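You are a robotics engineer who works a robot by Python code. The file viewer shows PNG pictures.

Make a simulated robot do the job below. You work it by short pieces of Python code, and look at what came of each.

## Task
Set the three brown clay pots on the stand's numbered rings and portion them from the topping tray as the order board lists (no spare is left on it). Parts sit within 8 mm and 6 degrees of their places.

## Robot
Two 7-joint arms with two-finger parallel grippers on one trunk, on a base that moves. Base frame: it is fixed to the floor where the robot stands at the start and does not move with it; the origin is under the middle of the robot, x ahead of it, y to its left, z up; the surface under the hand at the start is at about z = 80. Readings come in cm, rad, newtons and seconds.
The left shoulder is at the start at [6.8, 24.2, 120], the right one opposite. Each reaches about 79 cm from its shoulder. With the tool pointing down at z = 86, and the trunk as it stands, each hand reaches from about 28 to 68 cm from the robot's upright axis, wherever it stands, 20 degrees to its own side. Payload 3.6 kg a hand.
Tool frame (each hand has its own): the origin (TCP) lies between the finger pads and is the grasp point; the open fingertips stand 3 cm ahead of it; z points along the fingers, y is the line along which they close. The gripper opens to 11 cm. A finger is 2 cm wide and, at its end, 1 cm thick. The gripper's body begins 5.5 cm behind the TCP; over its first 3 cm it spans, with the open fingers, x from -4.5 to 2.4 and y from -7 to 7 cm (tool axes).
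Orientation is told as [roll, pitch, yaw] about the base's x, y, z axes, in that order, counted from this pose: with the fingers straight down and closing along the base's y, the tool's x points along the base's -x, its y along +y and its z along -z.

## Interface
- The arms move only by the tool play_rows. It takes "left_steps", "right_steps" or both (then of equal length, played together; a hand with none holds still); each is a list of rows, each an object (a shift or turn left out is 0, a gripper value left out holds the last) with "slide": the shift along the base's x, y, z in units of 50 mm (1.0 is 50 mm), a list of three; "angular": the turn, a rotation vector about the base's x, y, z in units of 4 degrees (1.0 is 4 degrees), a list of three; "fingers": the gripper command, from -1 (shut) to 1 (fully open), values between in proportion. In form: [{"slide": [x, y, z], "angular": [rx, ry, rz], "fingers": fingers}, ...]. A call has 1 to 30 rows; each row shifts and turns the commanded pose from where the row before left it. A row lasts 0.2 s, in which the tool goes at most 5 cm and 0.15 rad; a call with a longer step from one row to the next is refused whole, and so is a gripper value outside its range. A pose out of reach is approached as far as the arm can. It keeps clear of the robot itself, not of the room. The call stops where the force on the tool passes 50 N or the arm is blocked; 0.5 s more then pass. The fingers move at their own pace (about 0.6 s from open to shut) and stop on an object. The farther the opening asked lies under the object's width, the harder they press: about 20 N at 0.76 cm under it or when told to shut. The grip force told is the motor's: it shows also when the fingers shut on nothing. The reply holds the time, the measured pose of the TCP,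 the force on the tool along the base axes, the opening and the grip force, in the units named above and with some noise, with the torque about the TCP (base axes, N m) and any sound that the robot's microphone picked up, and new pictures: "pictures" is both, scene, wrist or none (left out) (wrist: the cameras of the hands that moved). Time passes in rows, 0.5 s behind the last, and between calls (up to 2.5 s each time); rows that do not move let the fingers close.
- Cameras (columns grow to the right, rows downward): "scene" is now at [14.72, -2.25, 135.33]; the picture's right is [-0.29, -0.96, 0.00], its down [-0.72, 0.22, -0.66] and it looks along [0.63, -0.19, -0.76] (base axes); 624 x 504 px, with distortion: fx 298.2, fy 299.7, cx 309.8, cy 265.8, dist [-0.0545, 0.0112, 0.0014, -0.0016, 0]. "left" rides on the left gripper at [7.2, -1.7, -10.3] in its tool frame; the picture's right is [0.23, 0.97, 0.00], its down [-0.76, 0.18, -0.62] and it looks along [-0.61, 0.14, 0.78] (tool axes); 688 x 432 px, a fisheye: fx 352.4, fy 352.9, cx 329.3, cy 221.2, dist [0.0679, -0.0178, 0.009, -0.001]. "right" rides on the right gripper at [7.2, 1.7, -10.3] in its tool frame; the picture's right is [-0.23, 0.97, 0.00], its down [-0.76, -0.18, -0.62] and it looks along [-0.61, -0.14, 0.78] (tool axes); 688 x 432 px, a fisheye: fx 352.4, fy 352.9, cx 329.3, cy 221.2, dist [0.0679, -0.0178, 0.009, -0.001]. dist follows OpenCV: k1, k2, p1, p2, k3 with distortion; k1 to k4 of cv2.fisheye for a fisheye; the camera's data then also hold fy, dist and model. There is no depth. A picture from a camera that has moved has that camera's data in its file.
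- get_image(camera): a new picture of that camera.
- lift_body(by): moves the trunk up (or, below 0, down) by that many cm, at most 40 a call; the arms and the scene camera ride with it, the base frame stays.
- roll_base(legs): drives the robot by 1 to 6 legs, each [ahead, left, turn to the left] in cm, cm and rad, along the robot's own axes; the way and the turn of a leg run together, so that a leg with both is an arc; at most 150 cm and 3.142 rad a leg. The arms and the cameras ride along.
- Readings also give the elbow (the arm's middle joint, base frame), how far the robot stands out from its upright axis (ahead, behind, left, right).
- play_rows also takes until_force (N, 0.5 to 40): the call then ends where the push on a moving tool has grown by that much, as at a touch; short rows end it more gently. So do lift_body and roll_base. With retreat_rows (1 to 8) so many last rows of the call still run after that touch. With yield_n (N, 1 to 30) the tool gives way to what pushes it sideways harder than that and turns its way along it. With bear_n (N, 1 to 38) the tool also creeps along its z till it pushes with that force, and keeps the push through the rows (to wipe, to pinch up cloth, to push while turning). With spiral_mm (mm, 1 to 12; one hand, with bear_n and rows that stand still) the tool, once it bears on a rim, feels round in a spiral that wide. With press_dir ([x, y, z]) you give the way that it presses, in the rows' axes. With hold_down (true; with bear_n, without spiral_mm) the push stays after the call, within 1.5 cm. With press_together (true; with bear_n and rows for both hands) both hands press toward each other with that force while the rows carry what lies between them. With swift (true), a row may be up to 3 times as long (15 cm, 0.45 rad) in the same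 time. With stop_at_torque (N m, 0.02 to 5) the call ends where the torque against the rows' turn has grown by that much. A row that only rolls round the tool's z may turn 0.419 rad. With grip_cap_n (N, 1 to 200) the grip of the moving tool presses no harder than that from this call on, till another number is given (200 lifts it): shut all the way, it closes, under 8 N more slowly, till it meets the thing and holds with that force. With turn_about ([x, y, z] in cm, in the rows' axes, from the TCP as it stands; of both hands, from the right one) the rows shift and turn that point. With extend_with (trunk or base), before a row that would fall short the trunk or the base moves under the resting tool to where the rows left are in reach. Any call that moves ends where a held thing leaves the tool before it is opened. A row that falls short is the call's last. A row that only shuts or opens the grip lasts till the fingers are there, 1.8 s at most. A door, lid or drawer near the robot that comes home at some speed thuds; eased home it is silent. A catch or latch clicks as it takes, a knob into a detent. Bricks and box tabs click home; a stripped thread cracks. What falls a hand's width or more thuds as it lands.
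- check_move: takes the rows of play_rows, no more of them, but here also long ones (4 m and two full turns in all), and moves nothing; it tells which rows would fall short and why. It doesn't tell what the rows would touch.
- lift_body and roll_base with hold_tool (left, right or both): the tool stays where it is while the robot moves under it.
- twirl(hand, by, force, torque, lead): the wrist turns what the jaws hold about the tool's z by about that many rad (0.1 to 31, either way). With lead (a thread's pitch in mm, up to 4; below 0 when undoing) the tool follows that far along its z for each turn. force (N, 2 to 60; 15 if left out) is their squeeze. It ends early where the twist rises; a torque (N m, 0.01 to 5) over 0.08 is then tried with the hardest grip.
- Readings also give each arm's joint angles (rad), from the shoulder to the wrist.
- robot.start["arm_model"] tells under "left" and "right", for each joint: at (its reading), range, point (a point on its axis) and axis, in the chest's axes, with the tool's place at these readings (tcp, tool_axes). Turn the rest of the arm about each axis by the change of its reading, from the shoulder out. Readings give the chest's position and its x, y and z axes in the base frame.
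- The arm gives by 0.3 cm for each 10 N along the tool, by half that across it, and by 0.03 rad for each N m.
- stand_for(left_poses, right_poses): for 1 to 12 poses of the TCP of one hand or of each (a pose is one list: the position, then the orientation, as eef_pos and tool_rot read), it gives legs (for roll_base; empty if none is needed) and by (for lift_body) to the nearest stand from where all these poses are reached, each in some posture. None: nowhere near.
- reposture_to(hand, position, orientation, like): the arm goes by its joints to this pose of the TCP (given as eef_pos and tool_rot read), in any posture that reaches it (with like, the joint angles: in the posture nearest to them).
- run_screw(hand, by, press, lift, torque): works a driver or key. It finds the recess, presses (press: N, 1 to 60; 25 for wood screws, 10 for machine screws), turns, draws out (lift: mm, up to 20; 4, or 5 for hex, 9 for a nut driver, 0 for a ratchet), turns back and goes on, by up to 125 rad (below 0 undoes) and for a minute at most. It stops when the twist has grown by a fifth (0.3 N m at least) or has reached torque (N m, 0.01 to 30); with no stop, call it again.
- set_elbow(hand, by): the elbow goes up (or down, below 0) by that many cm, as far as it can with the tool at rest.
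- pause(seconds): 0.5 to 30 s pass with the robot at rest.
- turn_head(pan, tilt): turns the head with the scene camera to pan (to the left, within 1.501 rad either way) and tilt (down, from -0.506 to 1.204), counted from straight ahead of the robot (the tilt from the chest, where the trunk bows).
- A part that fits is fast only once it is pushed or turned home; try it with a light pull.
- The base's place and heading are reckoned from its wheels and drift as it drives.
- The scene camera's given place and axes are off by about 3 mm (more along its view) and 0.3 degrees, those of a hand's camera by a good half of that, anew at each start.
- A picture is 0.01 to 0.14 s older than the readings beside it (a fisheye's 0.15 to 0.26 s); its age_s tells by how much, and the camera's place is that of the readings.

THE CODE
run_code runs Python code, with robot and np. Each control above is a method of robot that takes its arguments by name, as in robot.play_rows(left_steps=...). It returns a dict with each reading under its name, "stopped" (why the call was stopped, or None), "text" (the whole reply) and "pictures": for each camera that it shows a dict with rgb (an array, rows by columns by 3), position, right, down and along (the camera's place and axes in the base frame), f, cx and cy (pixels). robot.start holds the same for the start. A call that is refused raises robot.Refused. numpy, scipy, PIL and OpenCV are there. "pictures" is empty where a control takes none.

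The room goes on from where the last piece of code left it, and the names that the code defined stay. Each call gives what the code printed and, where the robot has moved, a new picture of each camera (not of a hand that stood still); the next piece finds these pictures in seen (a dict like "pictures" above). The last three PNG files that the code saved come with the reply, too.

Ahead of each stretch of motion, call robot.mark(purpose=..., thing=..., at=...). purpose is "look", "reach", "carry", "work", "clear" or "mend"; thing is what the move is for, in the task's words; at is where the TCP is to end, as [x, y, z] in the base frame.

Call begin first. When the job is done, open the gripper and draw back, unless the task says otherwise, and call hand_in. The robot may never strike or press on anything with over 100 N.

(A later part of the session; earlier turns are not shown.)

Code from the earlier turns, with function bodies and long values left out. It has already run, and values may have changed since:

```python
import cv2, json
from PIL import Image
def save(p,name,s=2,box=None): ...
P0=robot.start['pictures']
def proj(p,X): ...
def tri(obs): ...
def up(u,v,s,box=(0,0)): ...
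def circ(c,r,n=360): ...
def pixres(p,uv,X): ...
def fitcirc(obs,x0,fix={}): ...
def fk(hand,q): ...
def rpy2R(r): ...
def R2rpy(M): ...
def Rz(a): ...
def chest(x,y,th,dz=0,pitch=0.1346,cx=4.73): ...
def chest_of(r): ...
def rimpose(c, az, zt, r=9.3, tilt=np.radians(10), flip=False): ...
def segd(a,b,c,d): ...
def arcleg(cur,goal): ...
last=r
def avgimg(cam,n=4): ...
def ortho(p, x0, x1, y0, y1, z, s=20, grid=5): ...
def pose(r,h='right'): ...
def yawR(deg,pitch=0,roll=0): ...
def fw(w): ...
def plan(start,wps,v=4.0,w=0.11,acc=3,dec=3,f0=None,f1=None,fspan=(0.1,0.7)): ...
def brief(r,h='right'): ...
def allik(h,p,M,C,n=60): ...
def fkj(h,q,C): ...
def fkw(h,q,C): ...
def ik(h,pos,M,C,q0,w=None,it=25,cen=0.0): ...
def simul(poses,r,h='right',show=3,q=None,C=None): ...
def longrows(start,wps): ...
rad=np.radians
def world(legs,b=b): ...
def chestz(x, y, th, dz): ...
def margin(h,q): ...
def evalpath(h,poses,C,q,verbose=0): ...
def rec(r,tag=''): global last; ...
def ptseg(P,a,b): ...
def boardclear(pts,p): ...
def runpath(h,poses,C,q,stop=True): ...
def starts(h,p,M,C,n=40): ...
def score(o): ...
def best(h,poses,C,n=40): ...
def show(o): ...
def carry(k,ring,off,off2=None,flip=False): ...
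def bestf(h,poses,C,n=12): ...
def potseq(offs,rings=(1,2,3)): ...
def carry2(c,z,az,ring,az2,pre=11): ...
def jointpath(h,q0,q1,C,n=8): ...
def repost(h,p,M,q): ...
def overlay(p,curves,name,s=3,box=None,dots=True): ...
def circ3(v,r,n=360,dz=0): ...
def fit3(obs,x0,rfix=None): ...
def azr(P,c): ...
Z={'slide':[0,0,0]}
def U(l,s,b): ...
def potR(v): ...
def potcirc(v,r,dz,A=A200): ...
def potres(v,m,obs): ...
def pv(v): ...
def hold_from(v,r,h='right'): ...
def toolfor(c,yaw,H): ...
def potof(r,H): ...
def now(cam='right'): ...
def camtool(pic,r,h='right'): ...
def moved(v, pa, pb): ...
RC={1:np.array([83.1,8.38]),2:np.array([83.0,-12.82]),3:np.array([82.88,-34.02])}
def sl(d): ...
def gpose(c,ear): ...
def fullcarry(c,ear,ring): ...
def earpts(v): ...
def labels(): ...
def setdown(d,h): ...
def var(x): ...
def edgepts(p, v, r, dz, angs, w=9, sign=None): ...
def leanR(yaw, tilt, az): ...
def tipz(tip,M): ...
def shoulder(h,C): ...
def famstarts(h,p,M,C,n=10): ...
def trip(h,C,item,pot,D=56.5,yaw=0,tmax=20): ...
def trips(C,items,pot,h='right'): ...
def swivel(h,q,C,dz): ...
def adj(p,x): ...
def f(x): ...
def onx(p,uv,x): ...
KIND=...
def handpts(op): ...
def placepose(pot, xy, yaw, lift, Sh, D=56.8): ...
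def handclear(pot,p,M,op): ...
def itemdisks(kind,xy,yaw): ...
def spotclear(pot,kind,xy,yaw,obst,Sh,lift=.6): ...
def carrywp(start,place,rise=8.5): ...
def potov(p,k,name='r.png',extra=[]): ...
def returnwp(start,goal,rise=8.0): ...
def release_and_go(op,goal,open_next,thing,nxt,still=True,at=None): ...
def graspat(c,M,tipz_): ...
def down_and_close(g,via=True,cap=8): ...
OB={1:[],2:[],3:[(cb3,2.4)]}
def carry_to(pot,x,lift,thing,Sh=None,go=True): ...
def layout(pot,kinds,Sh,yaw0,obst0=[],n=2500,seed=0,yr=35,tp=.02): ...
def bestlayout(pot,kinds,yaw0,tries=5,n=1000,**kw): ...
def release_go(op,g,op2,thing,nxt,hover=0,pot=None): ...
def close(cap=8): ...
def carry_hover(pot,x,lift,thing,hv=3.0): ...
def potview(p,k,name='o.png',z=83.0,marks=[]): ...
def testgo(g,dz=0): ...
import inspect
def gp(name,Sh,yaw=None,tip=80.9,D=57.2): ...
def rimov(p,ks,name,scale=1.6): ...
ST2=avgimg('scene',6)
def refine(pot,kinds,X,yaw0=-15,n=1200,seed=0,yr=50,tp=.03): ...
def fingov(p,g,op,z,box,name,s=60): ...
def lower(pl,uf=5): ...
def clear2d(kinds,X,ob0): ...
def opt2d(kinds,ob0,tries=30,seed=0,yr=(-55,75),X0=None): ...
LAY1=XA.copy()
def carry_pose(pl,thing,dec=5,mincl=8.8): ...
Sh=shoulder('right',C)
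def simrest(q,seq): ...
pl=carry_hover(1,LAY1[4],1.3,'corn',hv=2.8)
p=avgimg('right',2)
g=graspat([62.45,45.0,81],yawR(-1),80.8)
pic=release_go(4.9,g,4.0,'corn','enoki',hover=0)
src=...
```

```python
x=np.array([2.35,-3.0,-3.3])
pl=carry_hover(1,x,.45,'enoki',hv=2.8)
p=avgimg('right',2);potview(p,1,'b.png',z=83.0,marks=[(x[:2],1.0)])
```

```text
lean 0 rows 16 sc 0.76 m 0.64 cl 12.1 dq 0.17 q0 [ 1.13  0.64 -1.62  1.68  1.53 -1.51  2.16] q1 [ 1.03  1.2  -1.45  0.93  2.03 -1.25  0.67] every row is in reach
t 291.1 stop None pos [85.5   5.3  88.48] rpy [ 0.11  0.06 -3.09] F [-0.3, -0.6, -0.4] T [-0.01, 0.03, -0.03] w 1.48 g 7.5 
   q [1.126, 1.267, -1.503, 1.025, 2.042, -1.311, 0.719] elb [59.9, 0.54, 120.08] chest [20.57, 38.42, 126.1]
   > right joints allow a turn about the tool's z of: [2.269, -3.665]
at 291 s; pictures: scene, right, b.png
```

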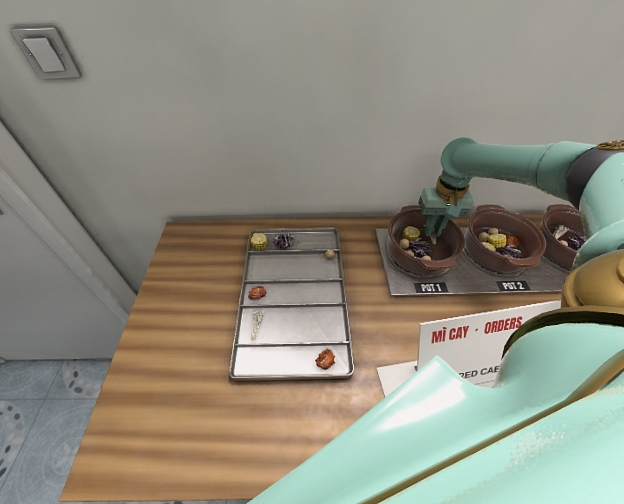

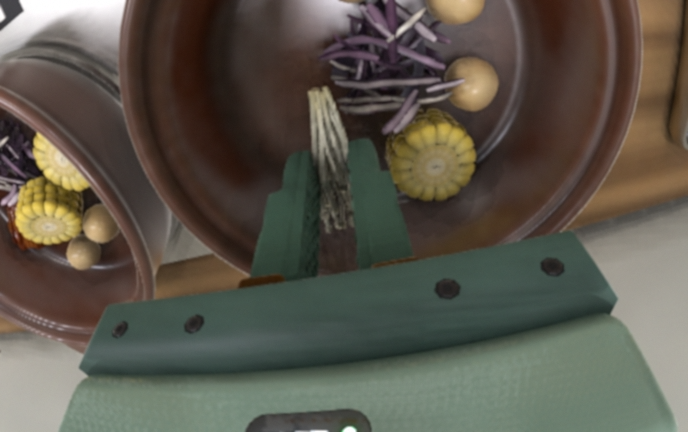

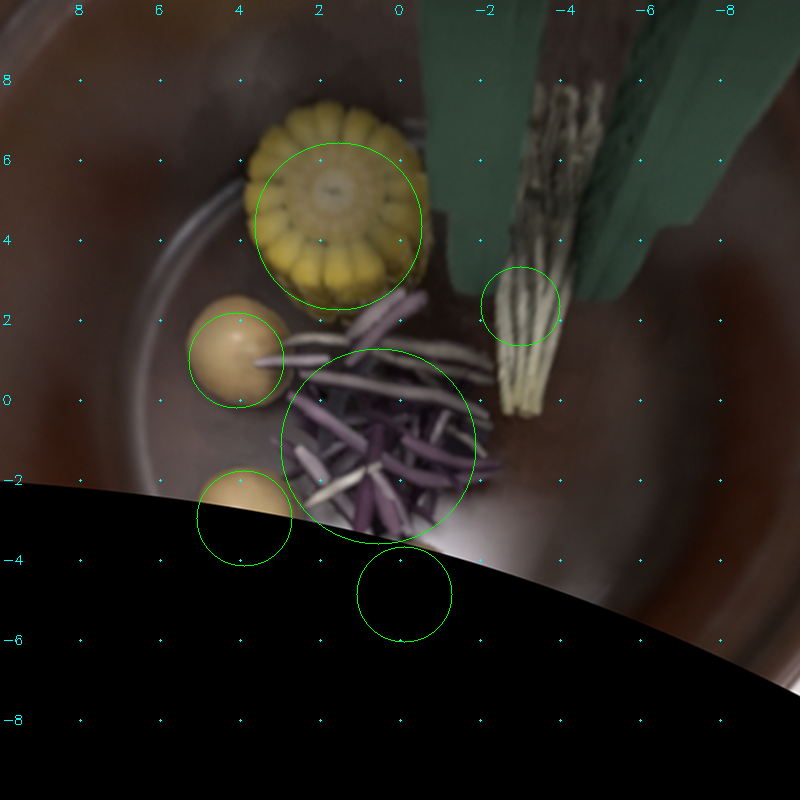

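```python
r=lower(pl)
p=avgimg('right',2);potview(p,1,'b.png',z=82.9,marks=[(x[:2],1.0)])
g=graspat([71.0,50.6,81.2],yawR(-47),80.8);testgo(g)
```

```text
t 292.8 stop None pos [85.52  5.57 85.58] rpy [ 0.17  0.11 -3.5 ] F [-0.4, -0.1, 1.0] T [-0.05, 0.05, 0.02] w 1.47 g 7.4 
   q [1.068, 1.206, -1.497, 0.942, 2.046, -1.25, 0.672] elb [60.48, 1.71, 118.34] chest [20.54, 38.41, 126.12]
   > right joints allow a turn about the tool's z of: [2.269, -3.665]
   aim [85.45  5.53 85.6 ]
sc 0.88 m 0.28 cl 13.0 dq 0.24 q0 [ 1.07  1.2  -1.5   0.92  2.05 -1.25  0.66] q1 [ 1.25  0.43 -1.66  1.19  1.71 -1.42  2.62] elbow [ 63.59  24.93 113.93] 16
at 293 s; pictures: scene, right, b.png
```

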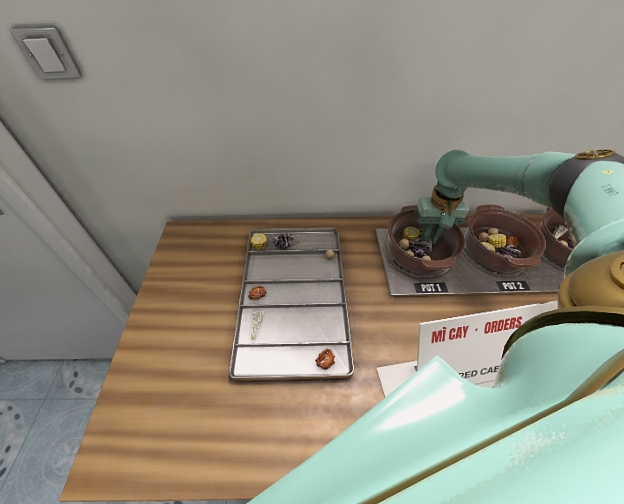

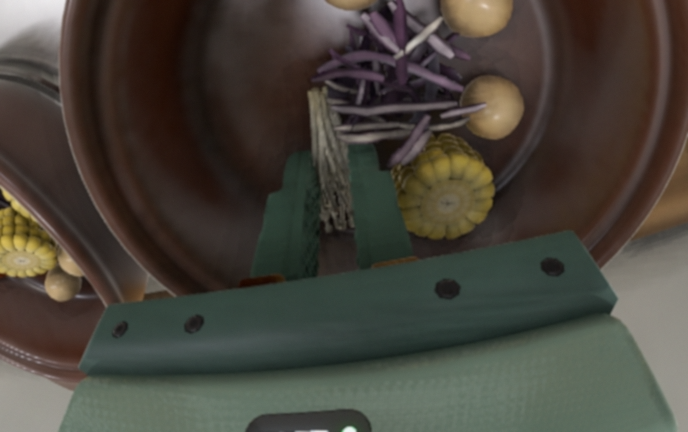

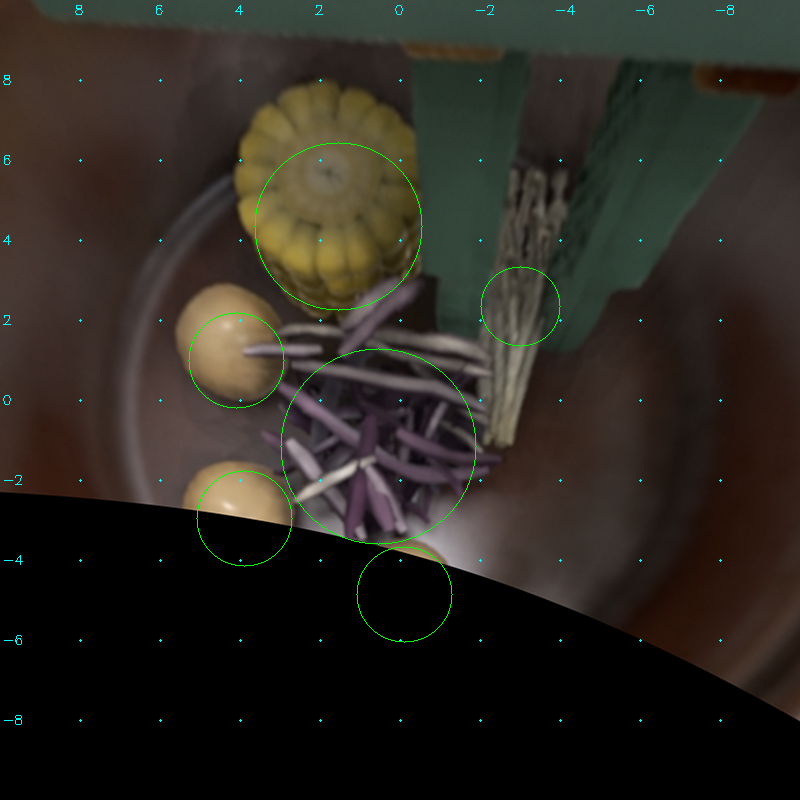

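```python
g=graspat([71.0,50.6,81.2],yawR(-47),80.8)
pic=release_go(2.5,g,4.4,'enoki','kimchi',hover=3.0)
potview(pic,1,'a.png',z=82.9)
p=avgimg('right',3);fingov(p,g,4.4,81.3,(65,77,44,57),'b.png')
```

```text
rows 16 sc 0.88 m 0.27 cl 13.0 dq 0.24 q0 [ 1.07  1.2  -1.5   0.92  2.05 -1.25  0.66] q1 [ 1.25  0.43 -1.66  1.19  1.71 -1.42  2.62] every row is in reach
t 297.1 stop None pos [70.83 50.8  86.74] rpy [ -0.17  -0.11 -47.04] F [0.3, 0.1, -0.2] T [0.02, -0.02, 0.03] w 4.37 g 0.0 
   q [1.293, 0.457, -1.651, 1.26, 1.752, -1.485, 2.677] elb [64.41, 24.35, 115.6] chest [20.5, 38.2, 126.41]
   > right joints allow a turn about the tool's z of: [0.349, -5.585]
   aim [71.  50.6 86.8]
at 297 s; pictures: scene, right, a.png, b.png
```

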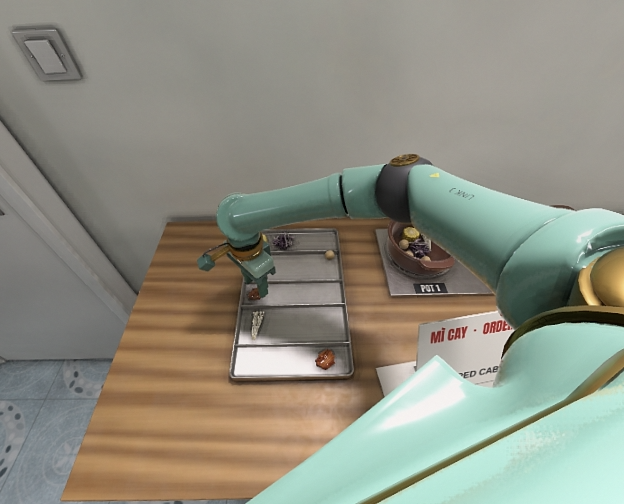

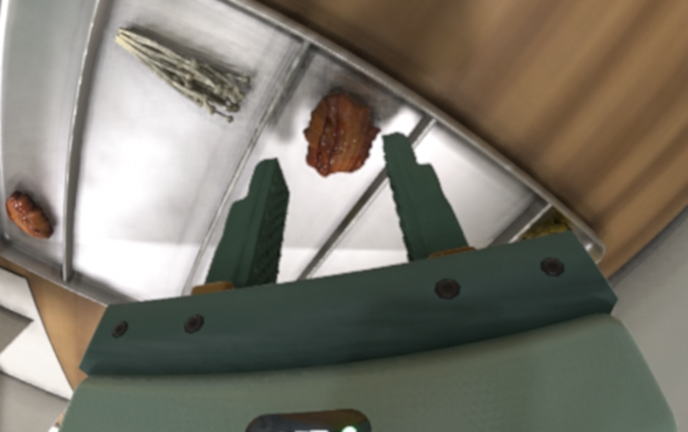

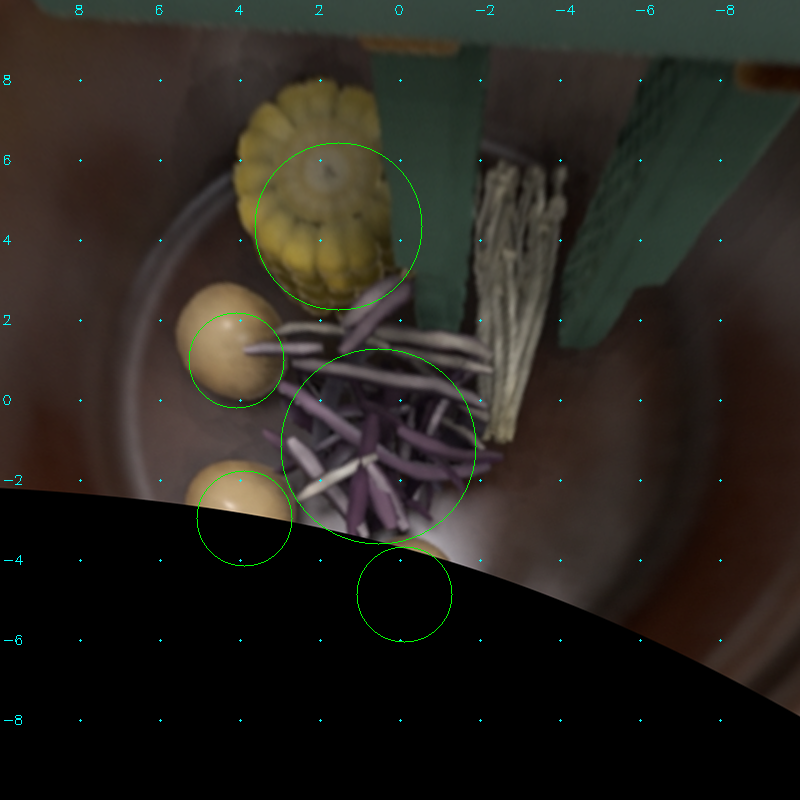

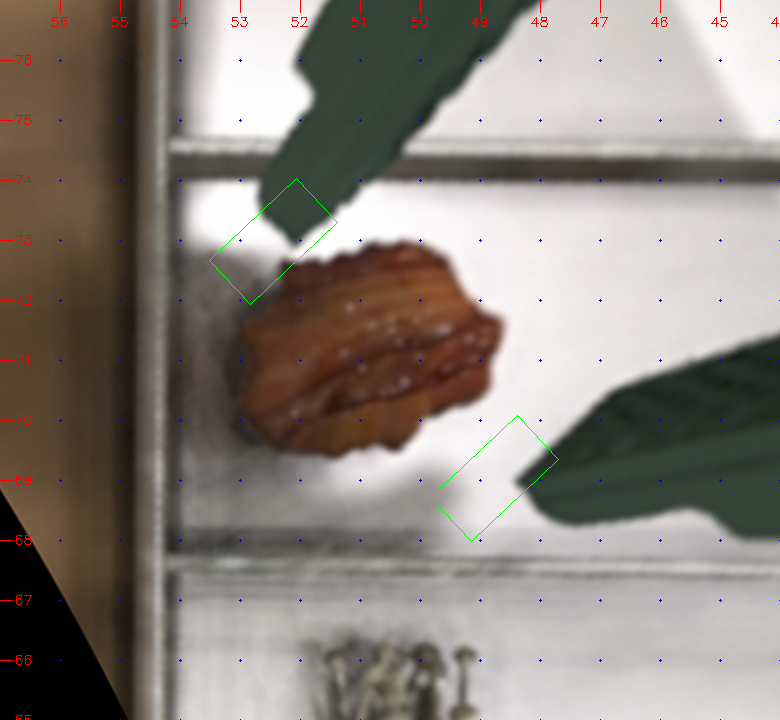

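```python
g=graspat([71.2,50.8,81.2],yawR(-47),80.85)
rows,ps=plan(pose(last),[(g[0]+[0,0,1.7],g[1]),g],v=1.5,acc=2,dec=2)
r=rec(robot.play_rows(right_steps=rows,until_force=5),'down');brief(r);print(g[0]);close()
p=avgimg('right',2);save(p,'a.png',1.5)
```

```text
t 298.6 stop None pos [71.36 50.67 83.79] rpy [ -0.29  -0.11 -47.04] F [0.0, 0.2, -0.2] T [0.0, 0.02, -0.02] w 4.37 g 0.0 
   q [1.239, 0.421, -1.646, 1.164, 1.712, -1.428, 2.606] elb [63.5, 25.05, 113.88] chest [20.5, 38.2, 126.41]
   > right joints allow a turn about the tool's z of: [0.349, -5.585]
[71.2  50.8  83.85]
t 299.8 stop None pos [71.09 50.63 83.97] rpy [ -0.06   0.17 -46.98] F [0.6, 0.7, 0.1] T [0.02, -0.01, 0.01] w 3.4 g 7.3 
   q [1.239, 0.426, -1.644, 1.171, 1.709, -1.424, 2.608] elb [63.3, 24.97, 114.2] chest [20.49, 38.2, 126.41]
   > right joints allow a turn about the tool's z of: [0.349, -5.585]
at 300 s; pictures: scene, right, a.png
```

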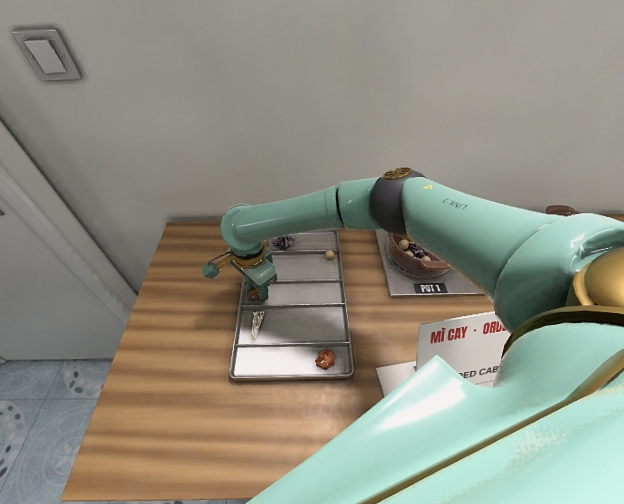

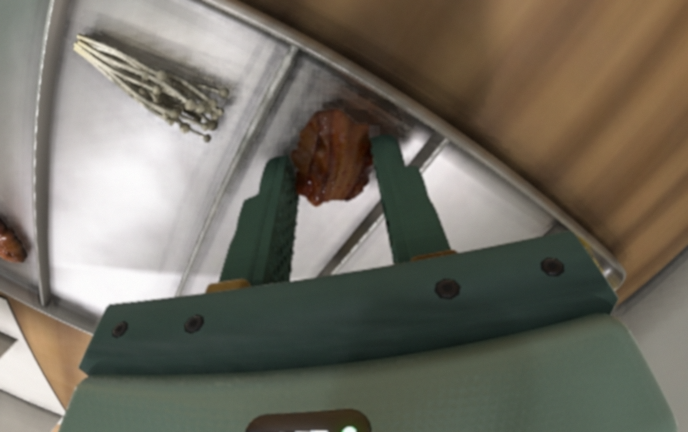

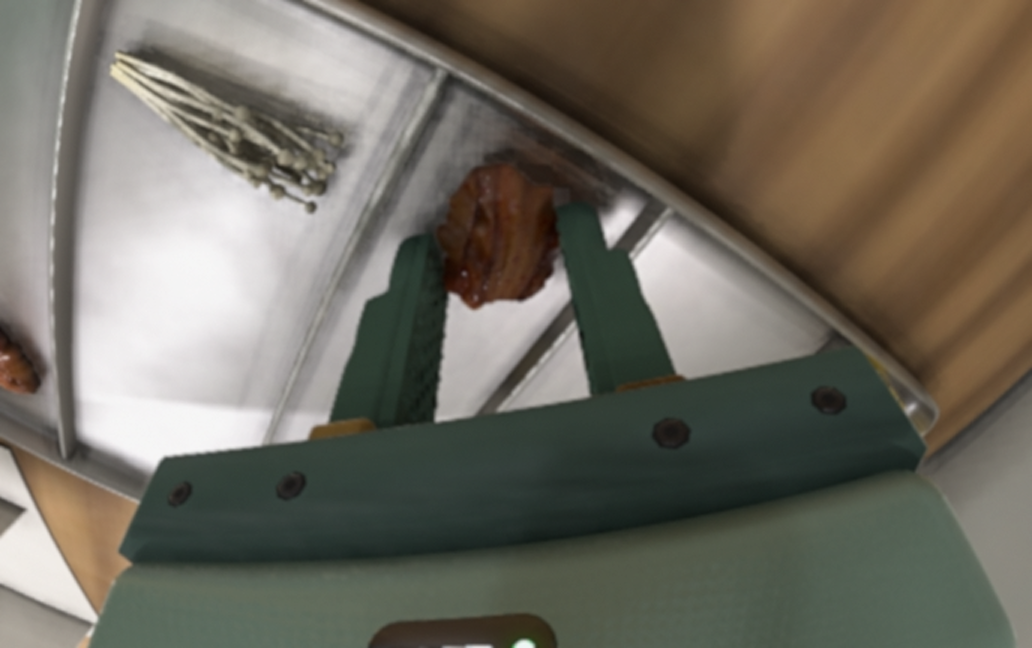

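```python
OB[1]+=[(np.array([-.55,-2.6]),.5),(np.array([1.,-2.75]),.7),(np.array([2.4,-2.9]),.9),(np.array([4.5,-3.1]),1.1)]
KIND['k'].update(r=1.95,l=.2,op=4.1)
Xk=opt2d('k',OB[1],tries=12,X0=LAY1[6:],yr=(-60,100))[0]
x=Xk.copy();u=np.array([np.cos(rad(x[2])),np.sin(rad(x[2]))]);x[:2]+=.45*u;print(x,spotclear(1,'k',x[:2],x[2],OB[1],Sh))
```

```text
k
[[-2.83 -4.16 56.6   0.31]]
[-2.58 -3.78 56.6 ] (np.float64(-0.3234767414257178), 0)
at 300 s; pictures: none, as the robot has not moved
```

```python
x=np.array([-2.55,-3.9,55.])
p_,M_=pose(last);pl=placepose(1,x[:2],x[2],.6,Sh)[:2];h=(pl[0]+[0,0,2.8],pl[1]);print(handclear(1,*pl,4.1)[0])
rows,ps=plan((p_,M_),carrywp((p_,M_),h),v=4.6,w=.13,acc=3,dec=4)
o=runpath('right',ps+[pl],chest_of(last),np.array(last['right_joint angles']));cm_=robot.check_move(right_steps=rows)['text'];print(len(rows),show(o),cm_);assert o['cl']>9.3 and cm_.startswith('every')
robot.mark(purpose='carry',thing='kimchi',at=[float(a) for a in pl[0]])
r=rec(robot.play_rows(right_steps=rows),'carry');brief(r)
p=avgimg('right',2);potview(p,1,'b.png',z=83.0,marks=[(Xk[:2],1.9)])
```

```text
0.86081270173284
20 sc 0.85 m 0.26 cl 13.1 dq 0.27 q0 [ 1.24  0.42 -1.64  1.17  1.71 -1.42  2.61] q1 [ 1.01  1.37 -1.52  1.24  1.96 -1.14 -0.23] every row is in reach
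t 304.3 stop None pos [80.59  4.66 88.41] rpy [ 0.23 -0.11 55.06] F [0.7, -1.0, 0.1] T [0.01, -0.02, 0.0] w 3.4 g 7.8 
   q [0.993, 1.419, -1.44, 1.304, 1.962, -1.218, -0.192] elb [56.67, -3.14, 121.8] chest [20.48, 38.17, 126.42]
   > right joints allow a turn about the tool's z of: [3.142, -2.793]
at 304 s; pictures: scene, right, b.png
```

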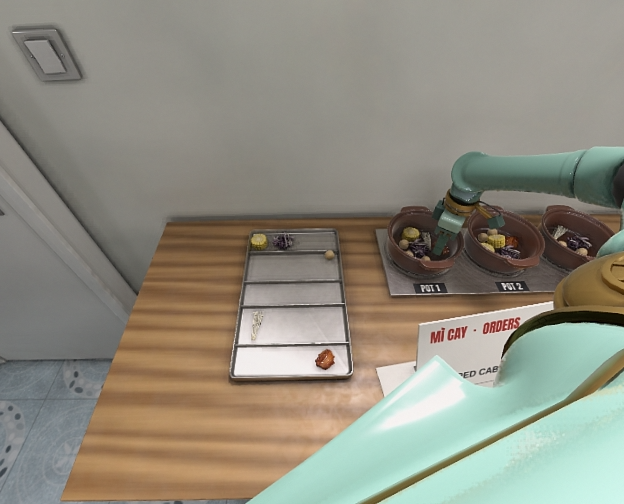

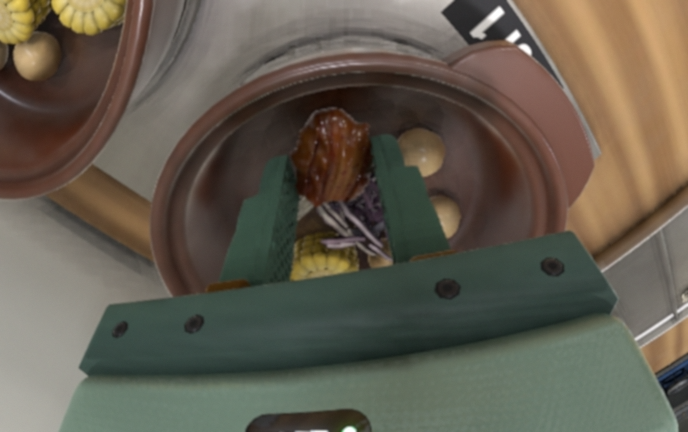

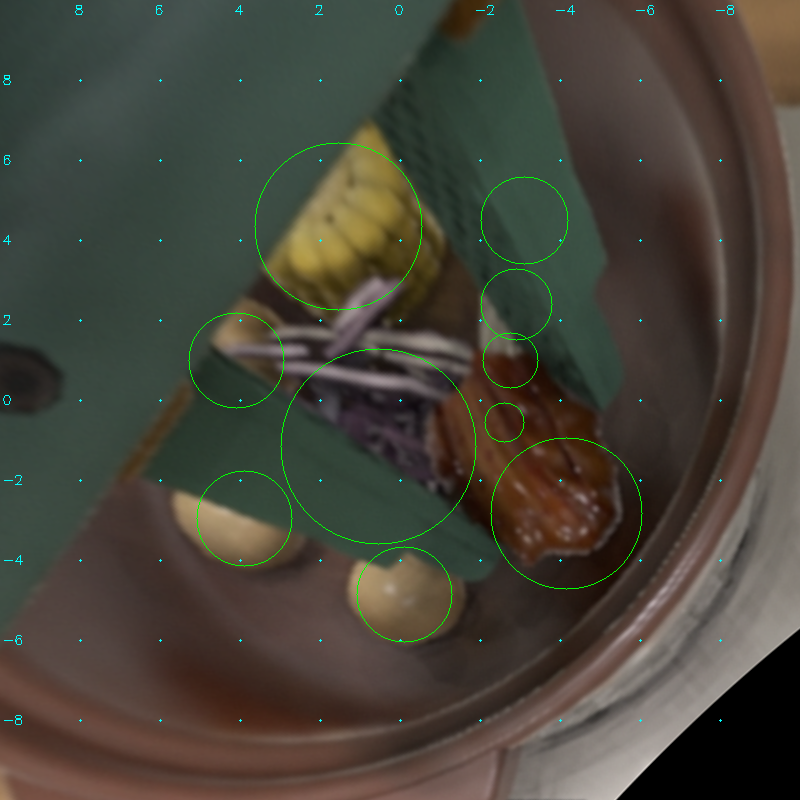

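```python
r=lower(pl)
p=avgimg('right',2);save(p,'a.png',1.5)
```

```text
t 305.7 stop stopped in row 3 (right hand): the force on the tool changed by as much as was asked; the commanded pose now lies on the row's line, as far along as the tool got pos [80.55  4.69 87.08] rpy [ 0.23  0.   55.06] F [0.6, 0.7, 0.1] T [0.01, 0.02, 0.0] w 3.4 g 7.5 
   q [0.97, 1.396, -1.443, 1.276, 1.955, -1.185, -0.211] elb [57.18, -2.75, 121.18] chest [20.47, 38.18, 126.41]
   > right joints allow a turn about the tool's z of: [3.142, -2.793]
   > stopped in row 3 (right hand): the force on the tool changed by as much as was asked; the commanded pose now lies on the row's line, as far along as the tool got
   aim [80.55  4.63 85.75]
at 306 s; pictures: scene, right, a.png
```

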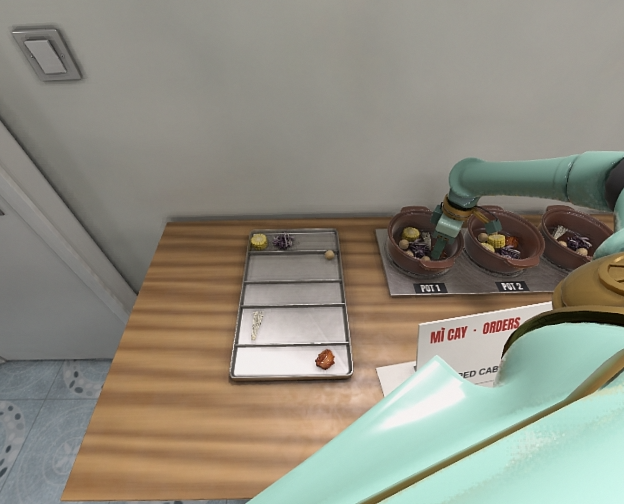

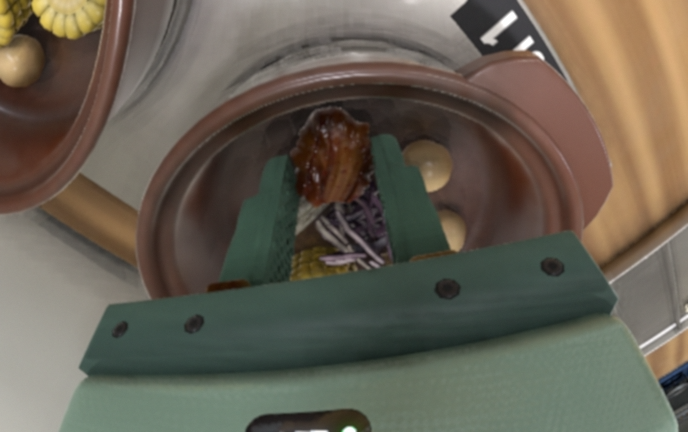

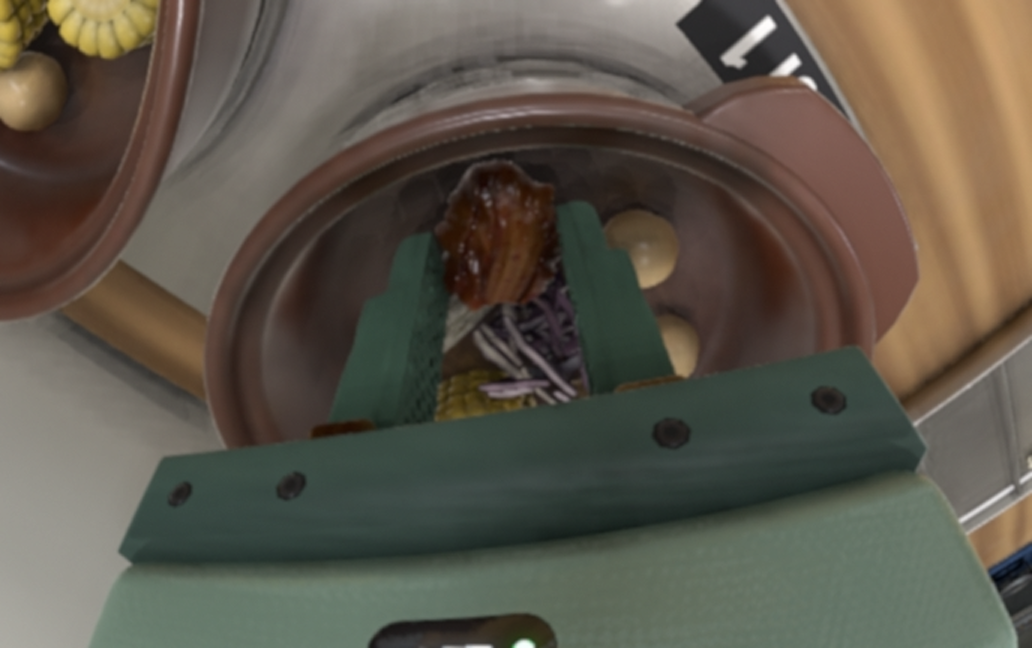

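```python
p_,M_=pose(last);fin=(np.array([77.,-4.,106.]),yawR(10))
wp=[(np.array([p_[0],p_[1],94.]),M_),fin]
rows,ps=plan((p_,M_),wp,v=4.0,acc=3,dec=3,f0=fw(4.2),f1=1.0,fspan=(.45,.85))
o=runpath('right',ps,chest_of(last),np.array(last['right_joint angles']));cm_=robot.check_move(right_steps=rows)['text'];print(len(rows),show(o),cm_);assert o['cl']>9.3 and cm_.startswith('every')
robot.mark(purpose='clear',thing='kimchi',at=[float(a) for a in fin[0]])
rec(robot.play_rows(right_steps=[{'fingers':fw(4.2)}]),'open');pic=avgimg('right',2)
r=rec(robot.play_rows(right_steps=rows+[Z]),'away');brief(r)
RE=avgimg('right',6);SE=avgimg('scene',8)
save(pic,'a.png',1.3);save(RE,'b.png',2);save(SE,'c.png',3.2,(215,170,624,400))
```

```text
11 sc 1.20 m 0.66 cl 15.6 dq 0.14 q0 [ 0.97  1.39 -1.44  1.27  1.95 -1.19 -0.21] q1 [ 1.19  1.81 -1.27  1.51  2.21 -1.7   0.63] every row is in reach
t 308.8 stop None pos [ 76.98  -4.08 106.05] rpy [-0.46 -0.34  9.8 ] F [0.0, 0.7, 0.1] T [0.04, 0.04, -0.02] w 10.99 g 0.0 
   q [1.171, 1.817, -1.265, 1.522, 2.197, -1.684, 0.623] elb [48.23, -9.07, 129.44] chest [20.54, 38.25, 126.25]
   > right joints allow a turn about the tool's z of: [2.443, -3.665]
at 309 s; pictures: scene, right, a.png, b.png, c.png
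```

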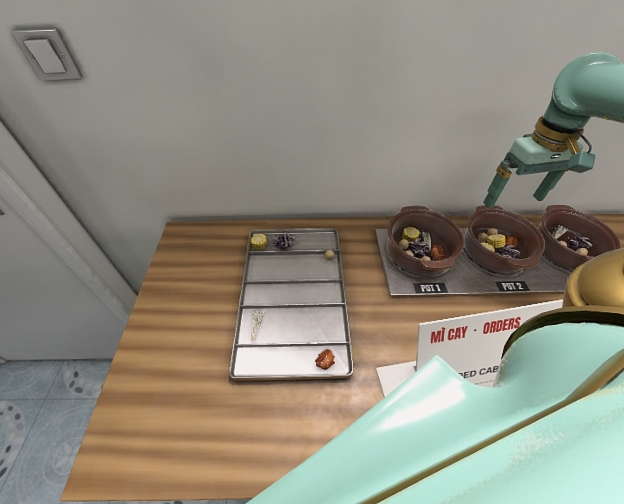

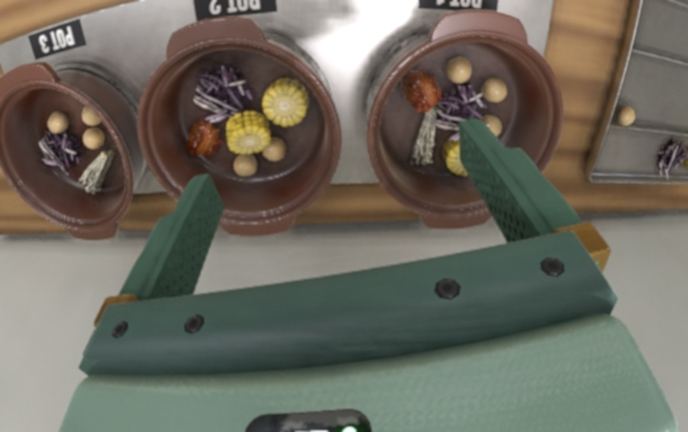

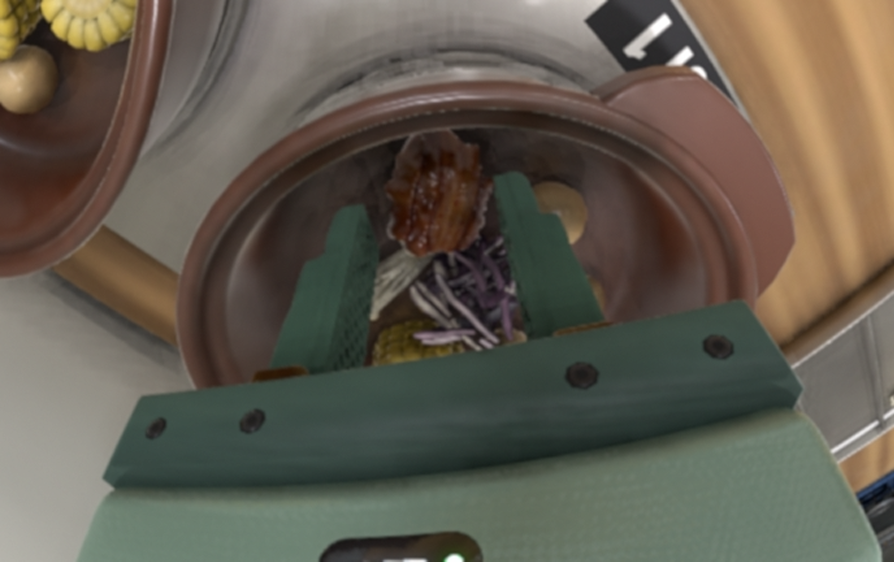

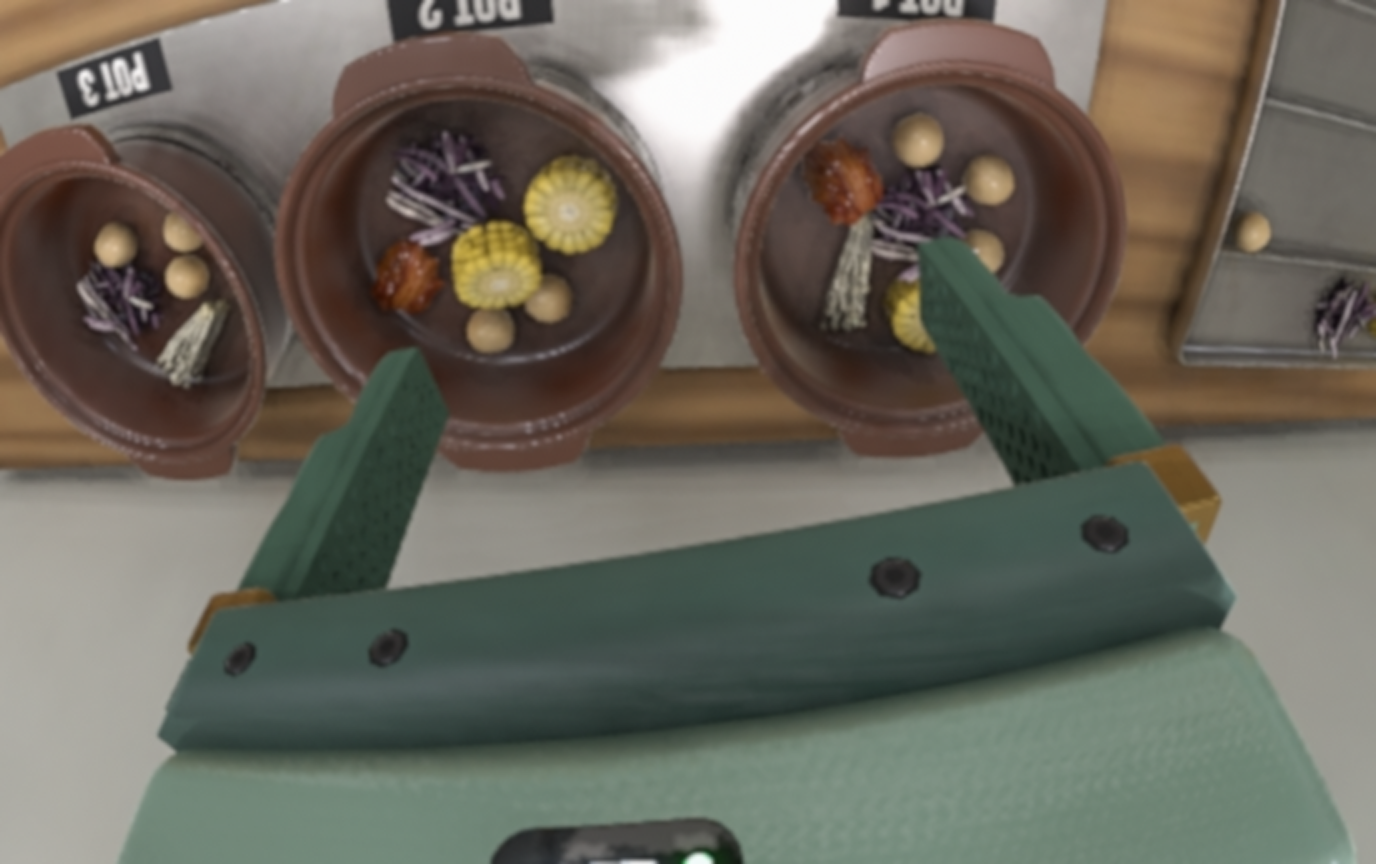

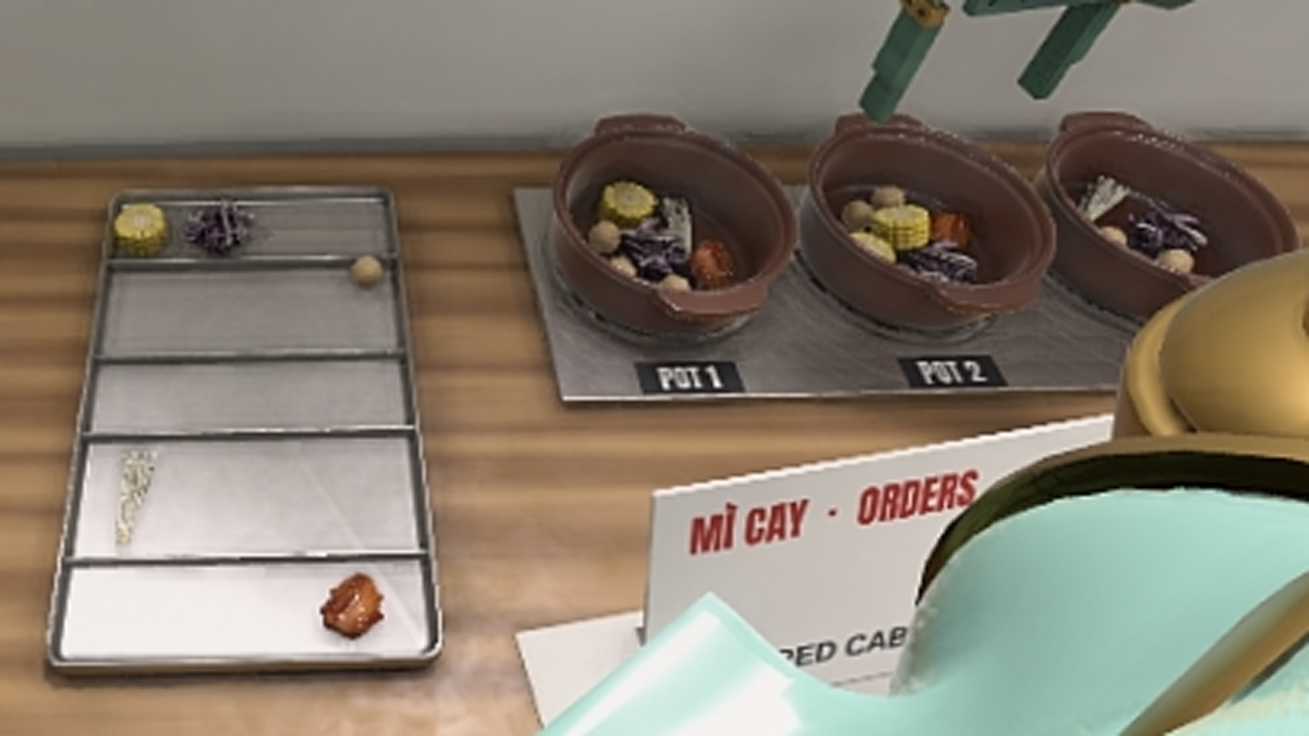

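```python
print(type(P0),list(P0.keys()) if isinstance(P0,dict) else '')
S0=robot.start['pictures']['scene'];save(S0,'a.png',2.2)
a=ortho(ST2,66,97,-46,22,88.3,18,0);b=ortho(SE,66,97,-46,22,88.3,18,0);c=ortho(RE,66,97,-46,22,88.3,18,0)
for im in (a,b,c):
    for k in RC: cv2.circle(im,(int((22-RC[k][1])*18),int((97-RC[k][0])*18)),int(9.5*18),(0,255,0),1)
Image.fromarray(np.vstack([a,b,c])).save('b.png')
c=ortho(RE,66,97,-46,22,80.8,18,2);Image.fromarray(c).save('c.png')
```

```text
<class 'dict'> ['scene', 'right', 'left']
at 309 s; pictures: a.png, b.png, c.png
```

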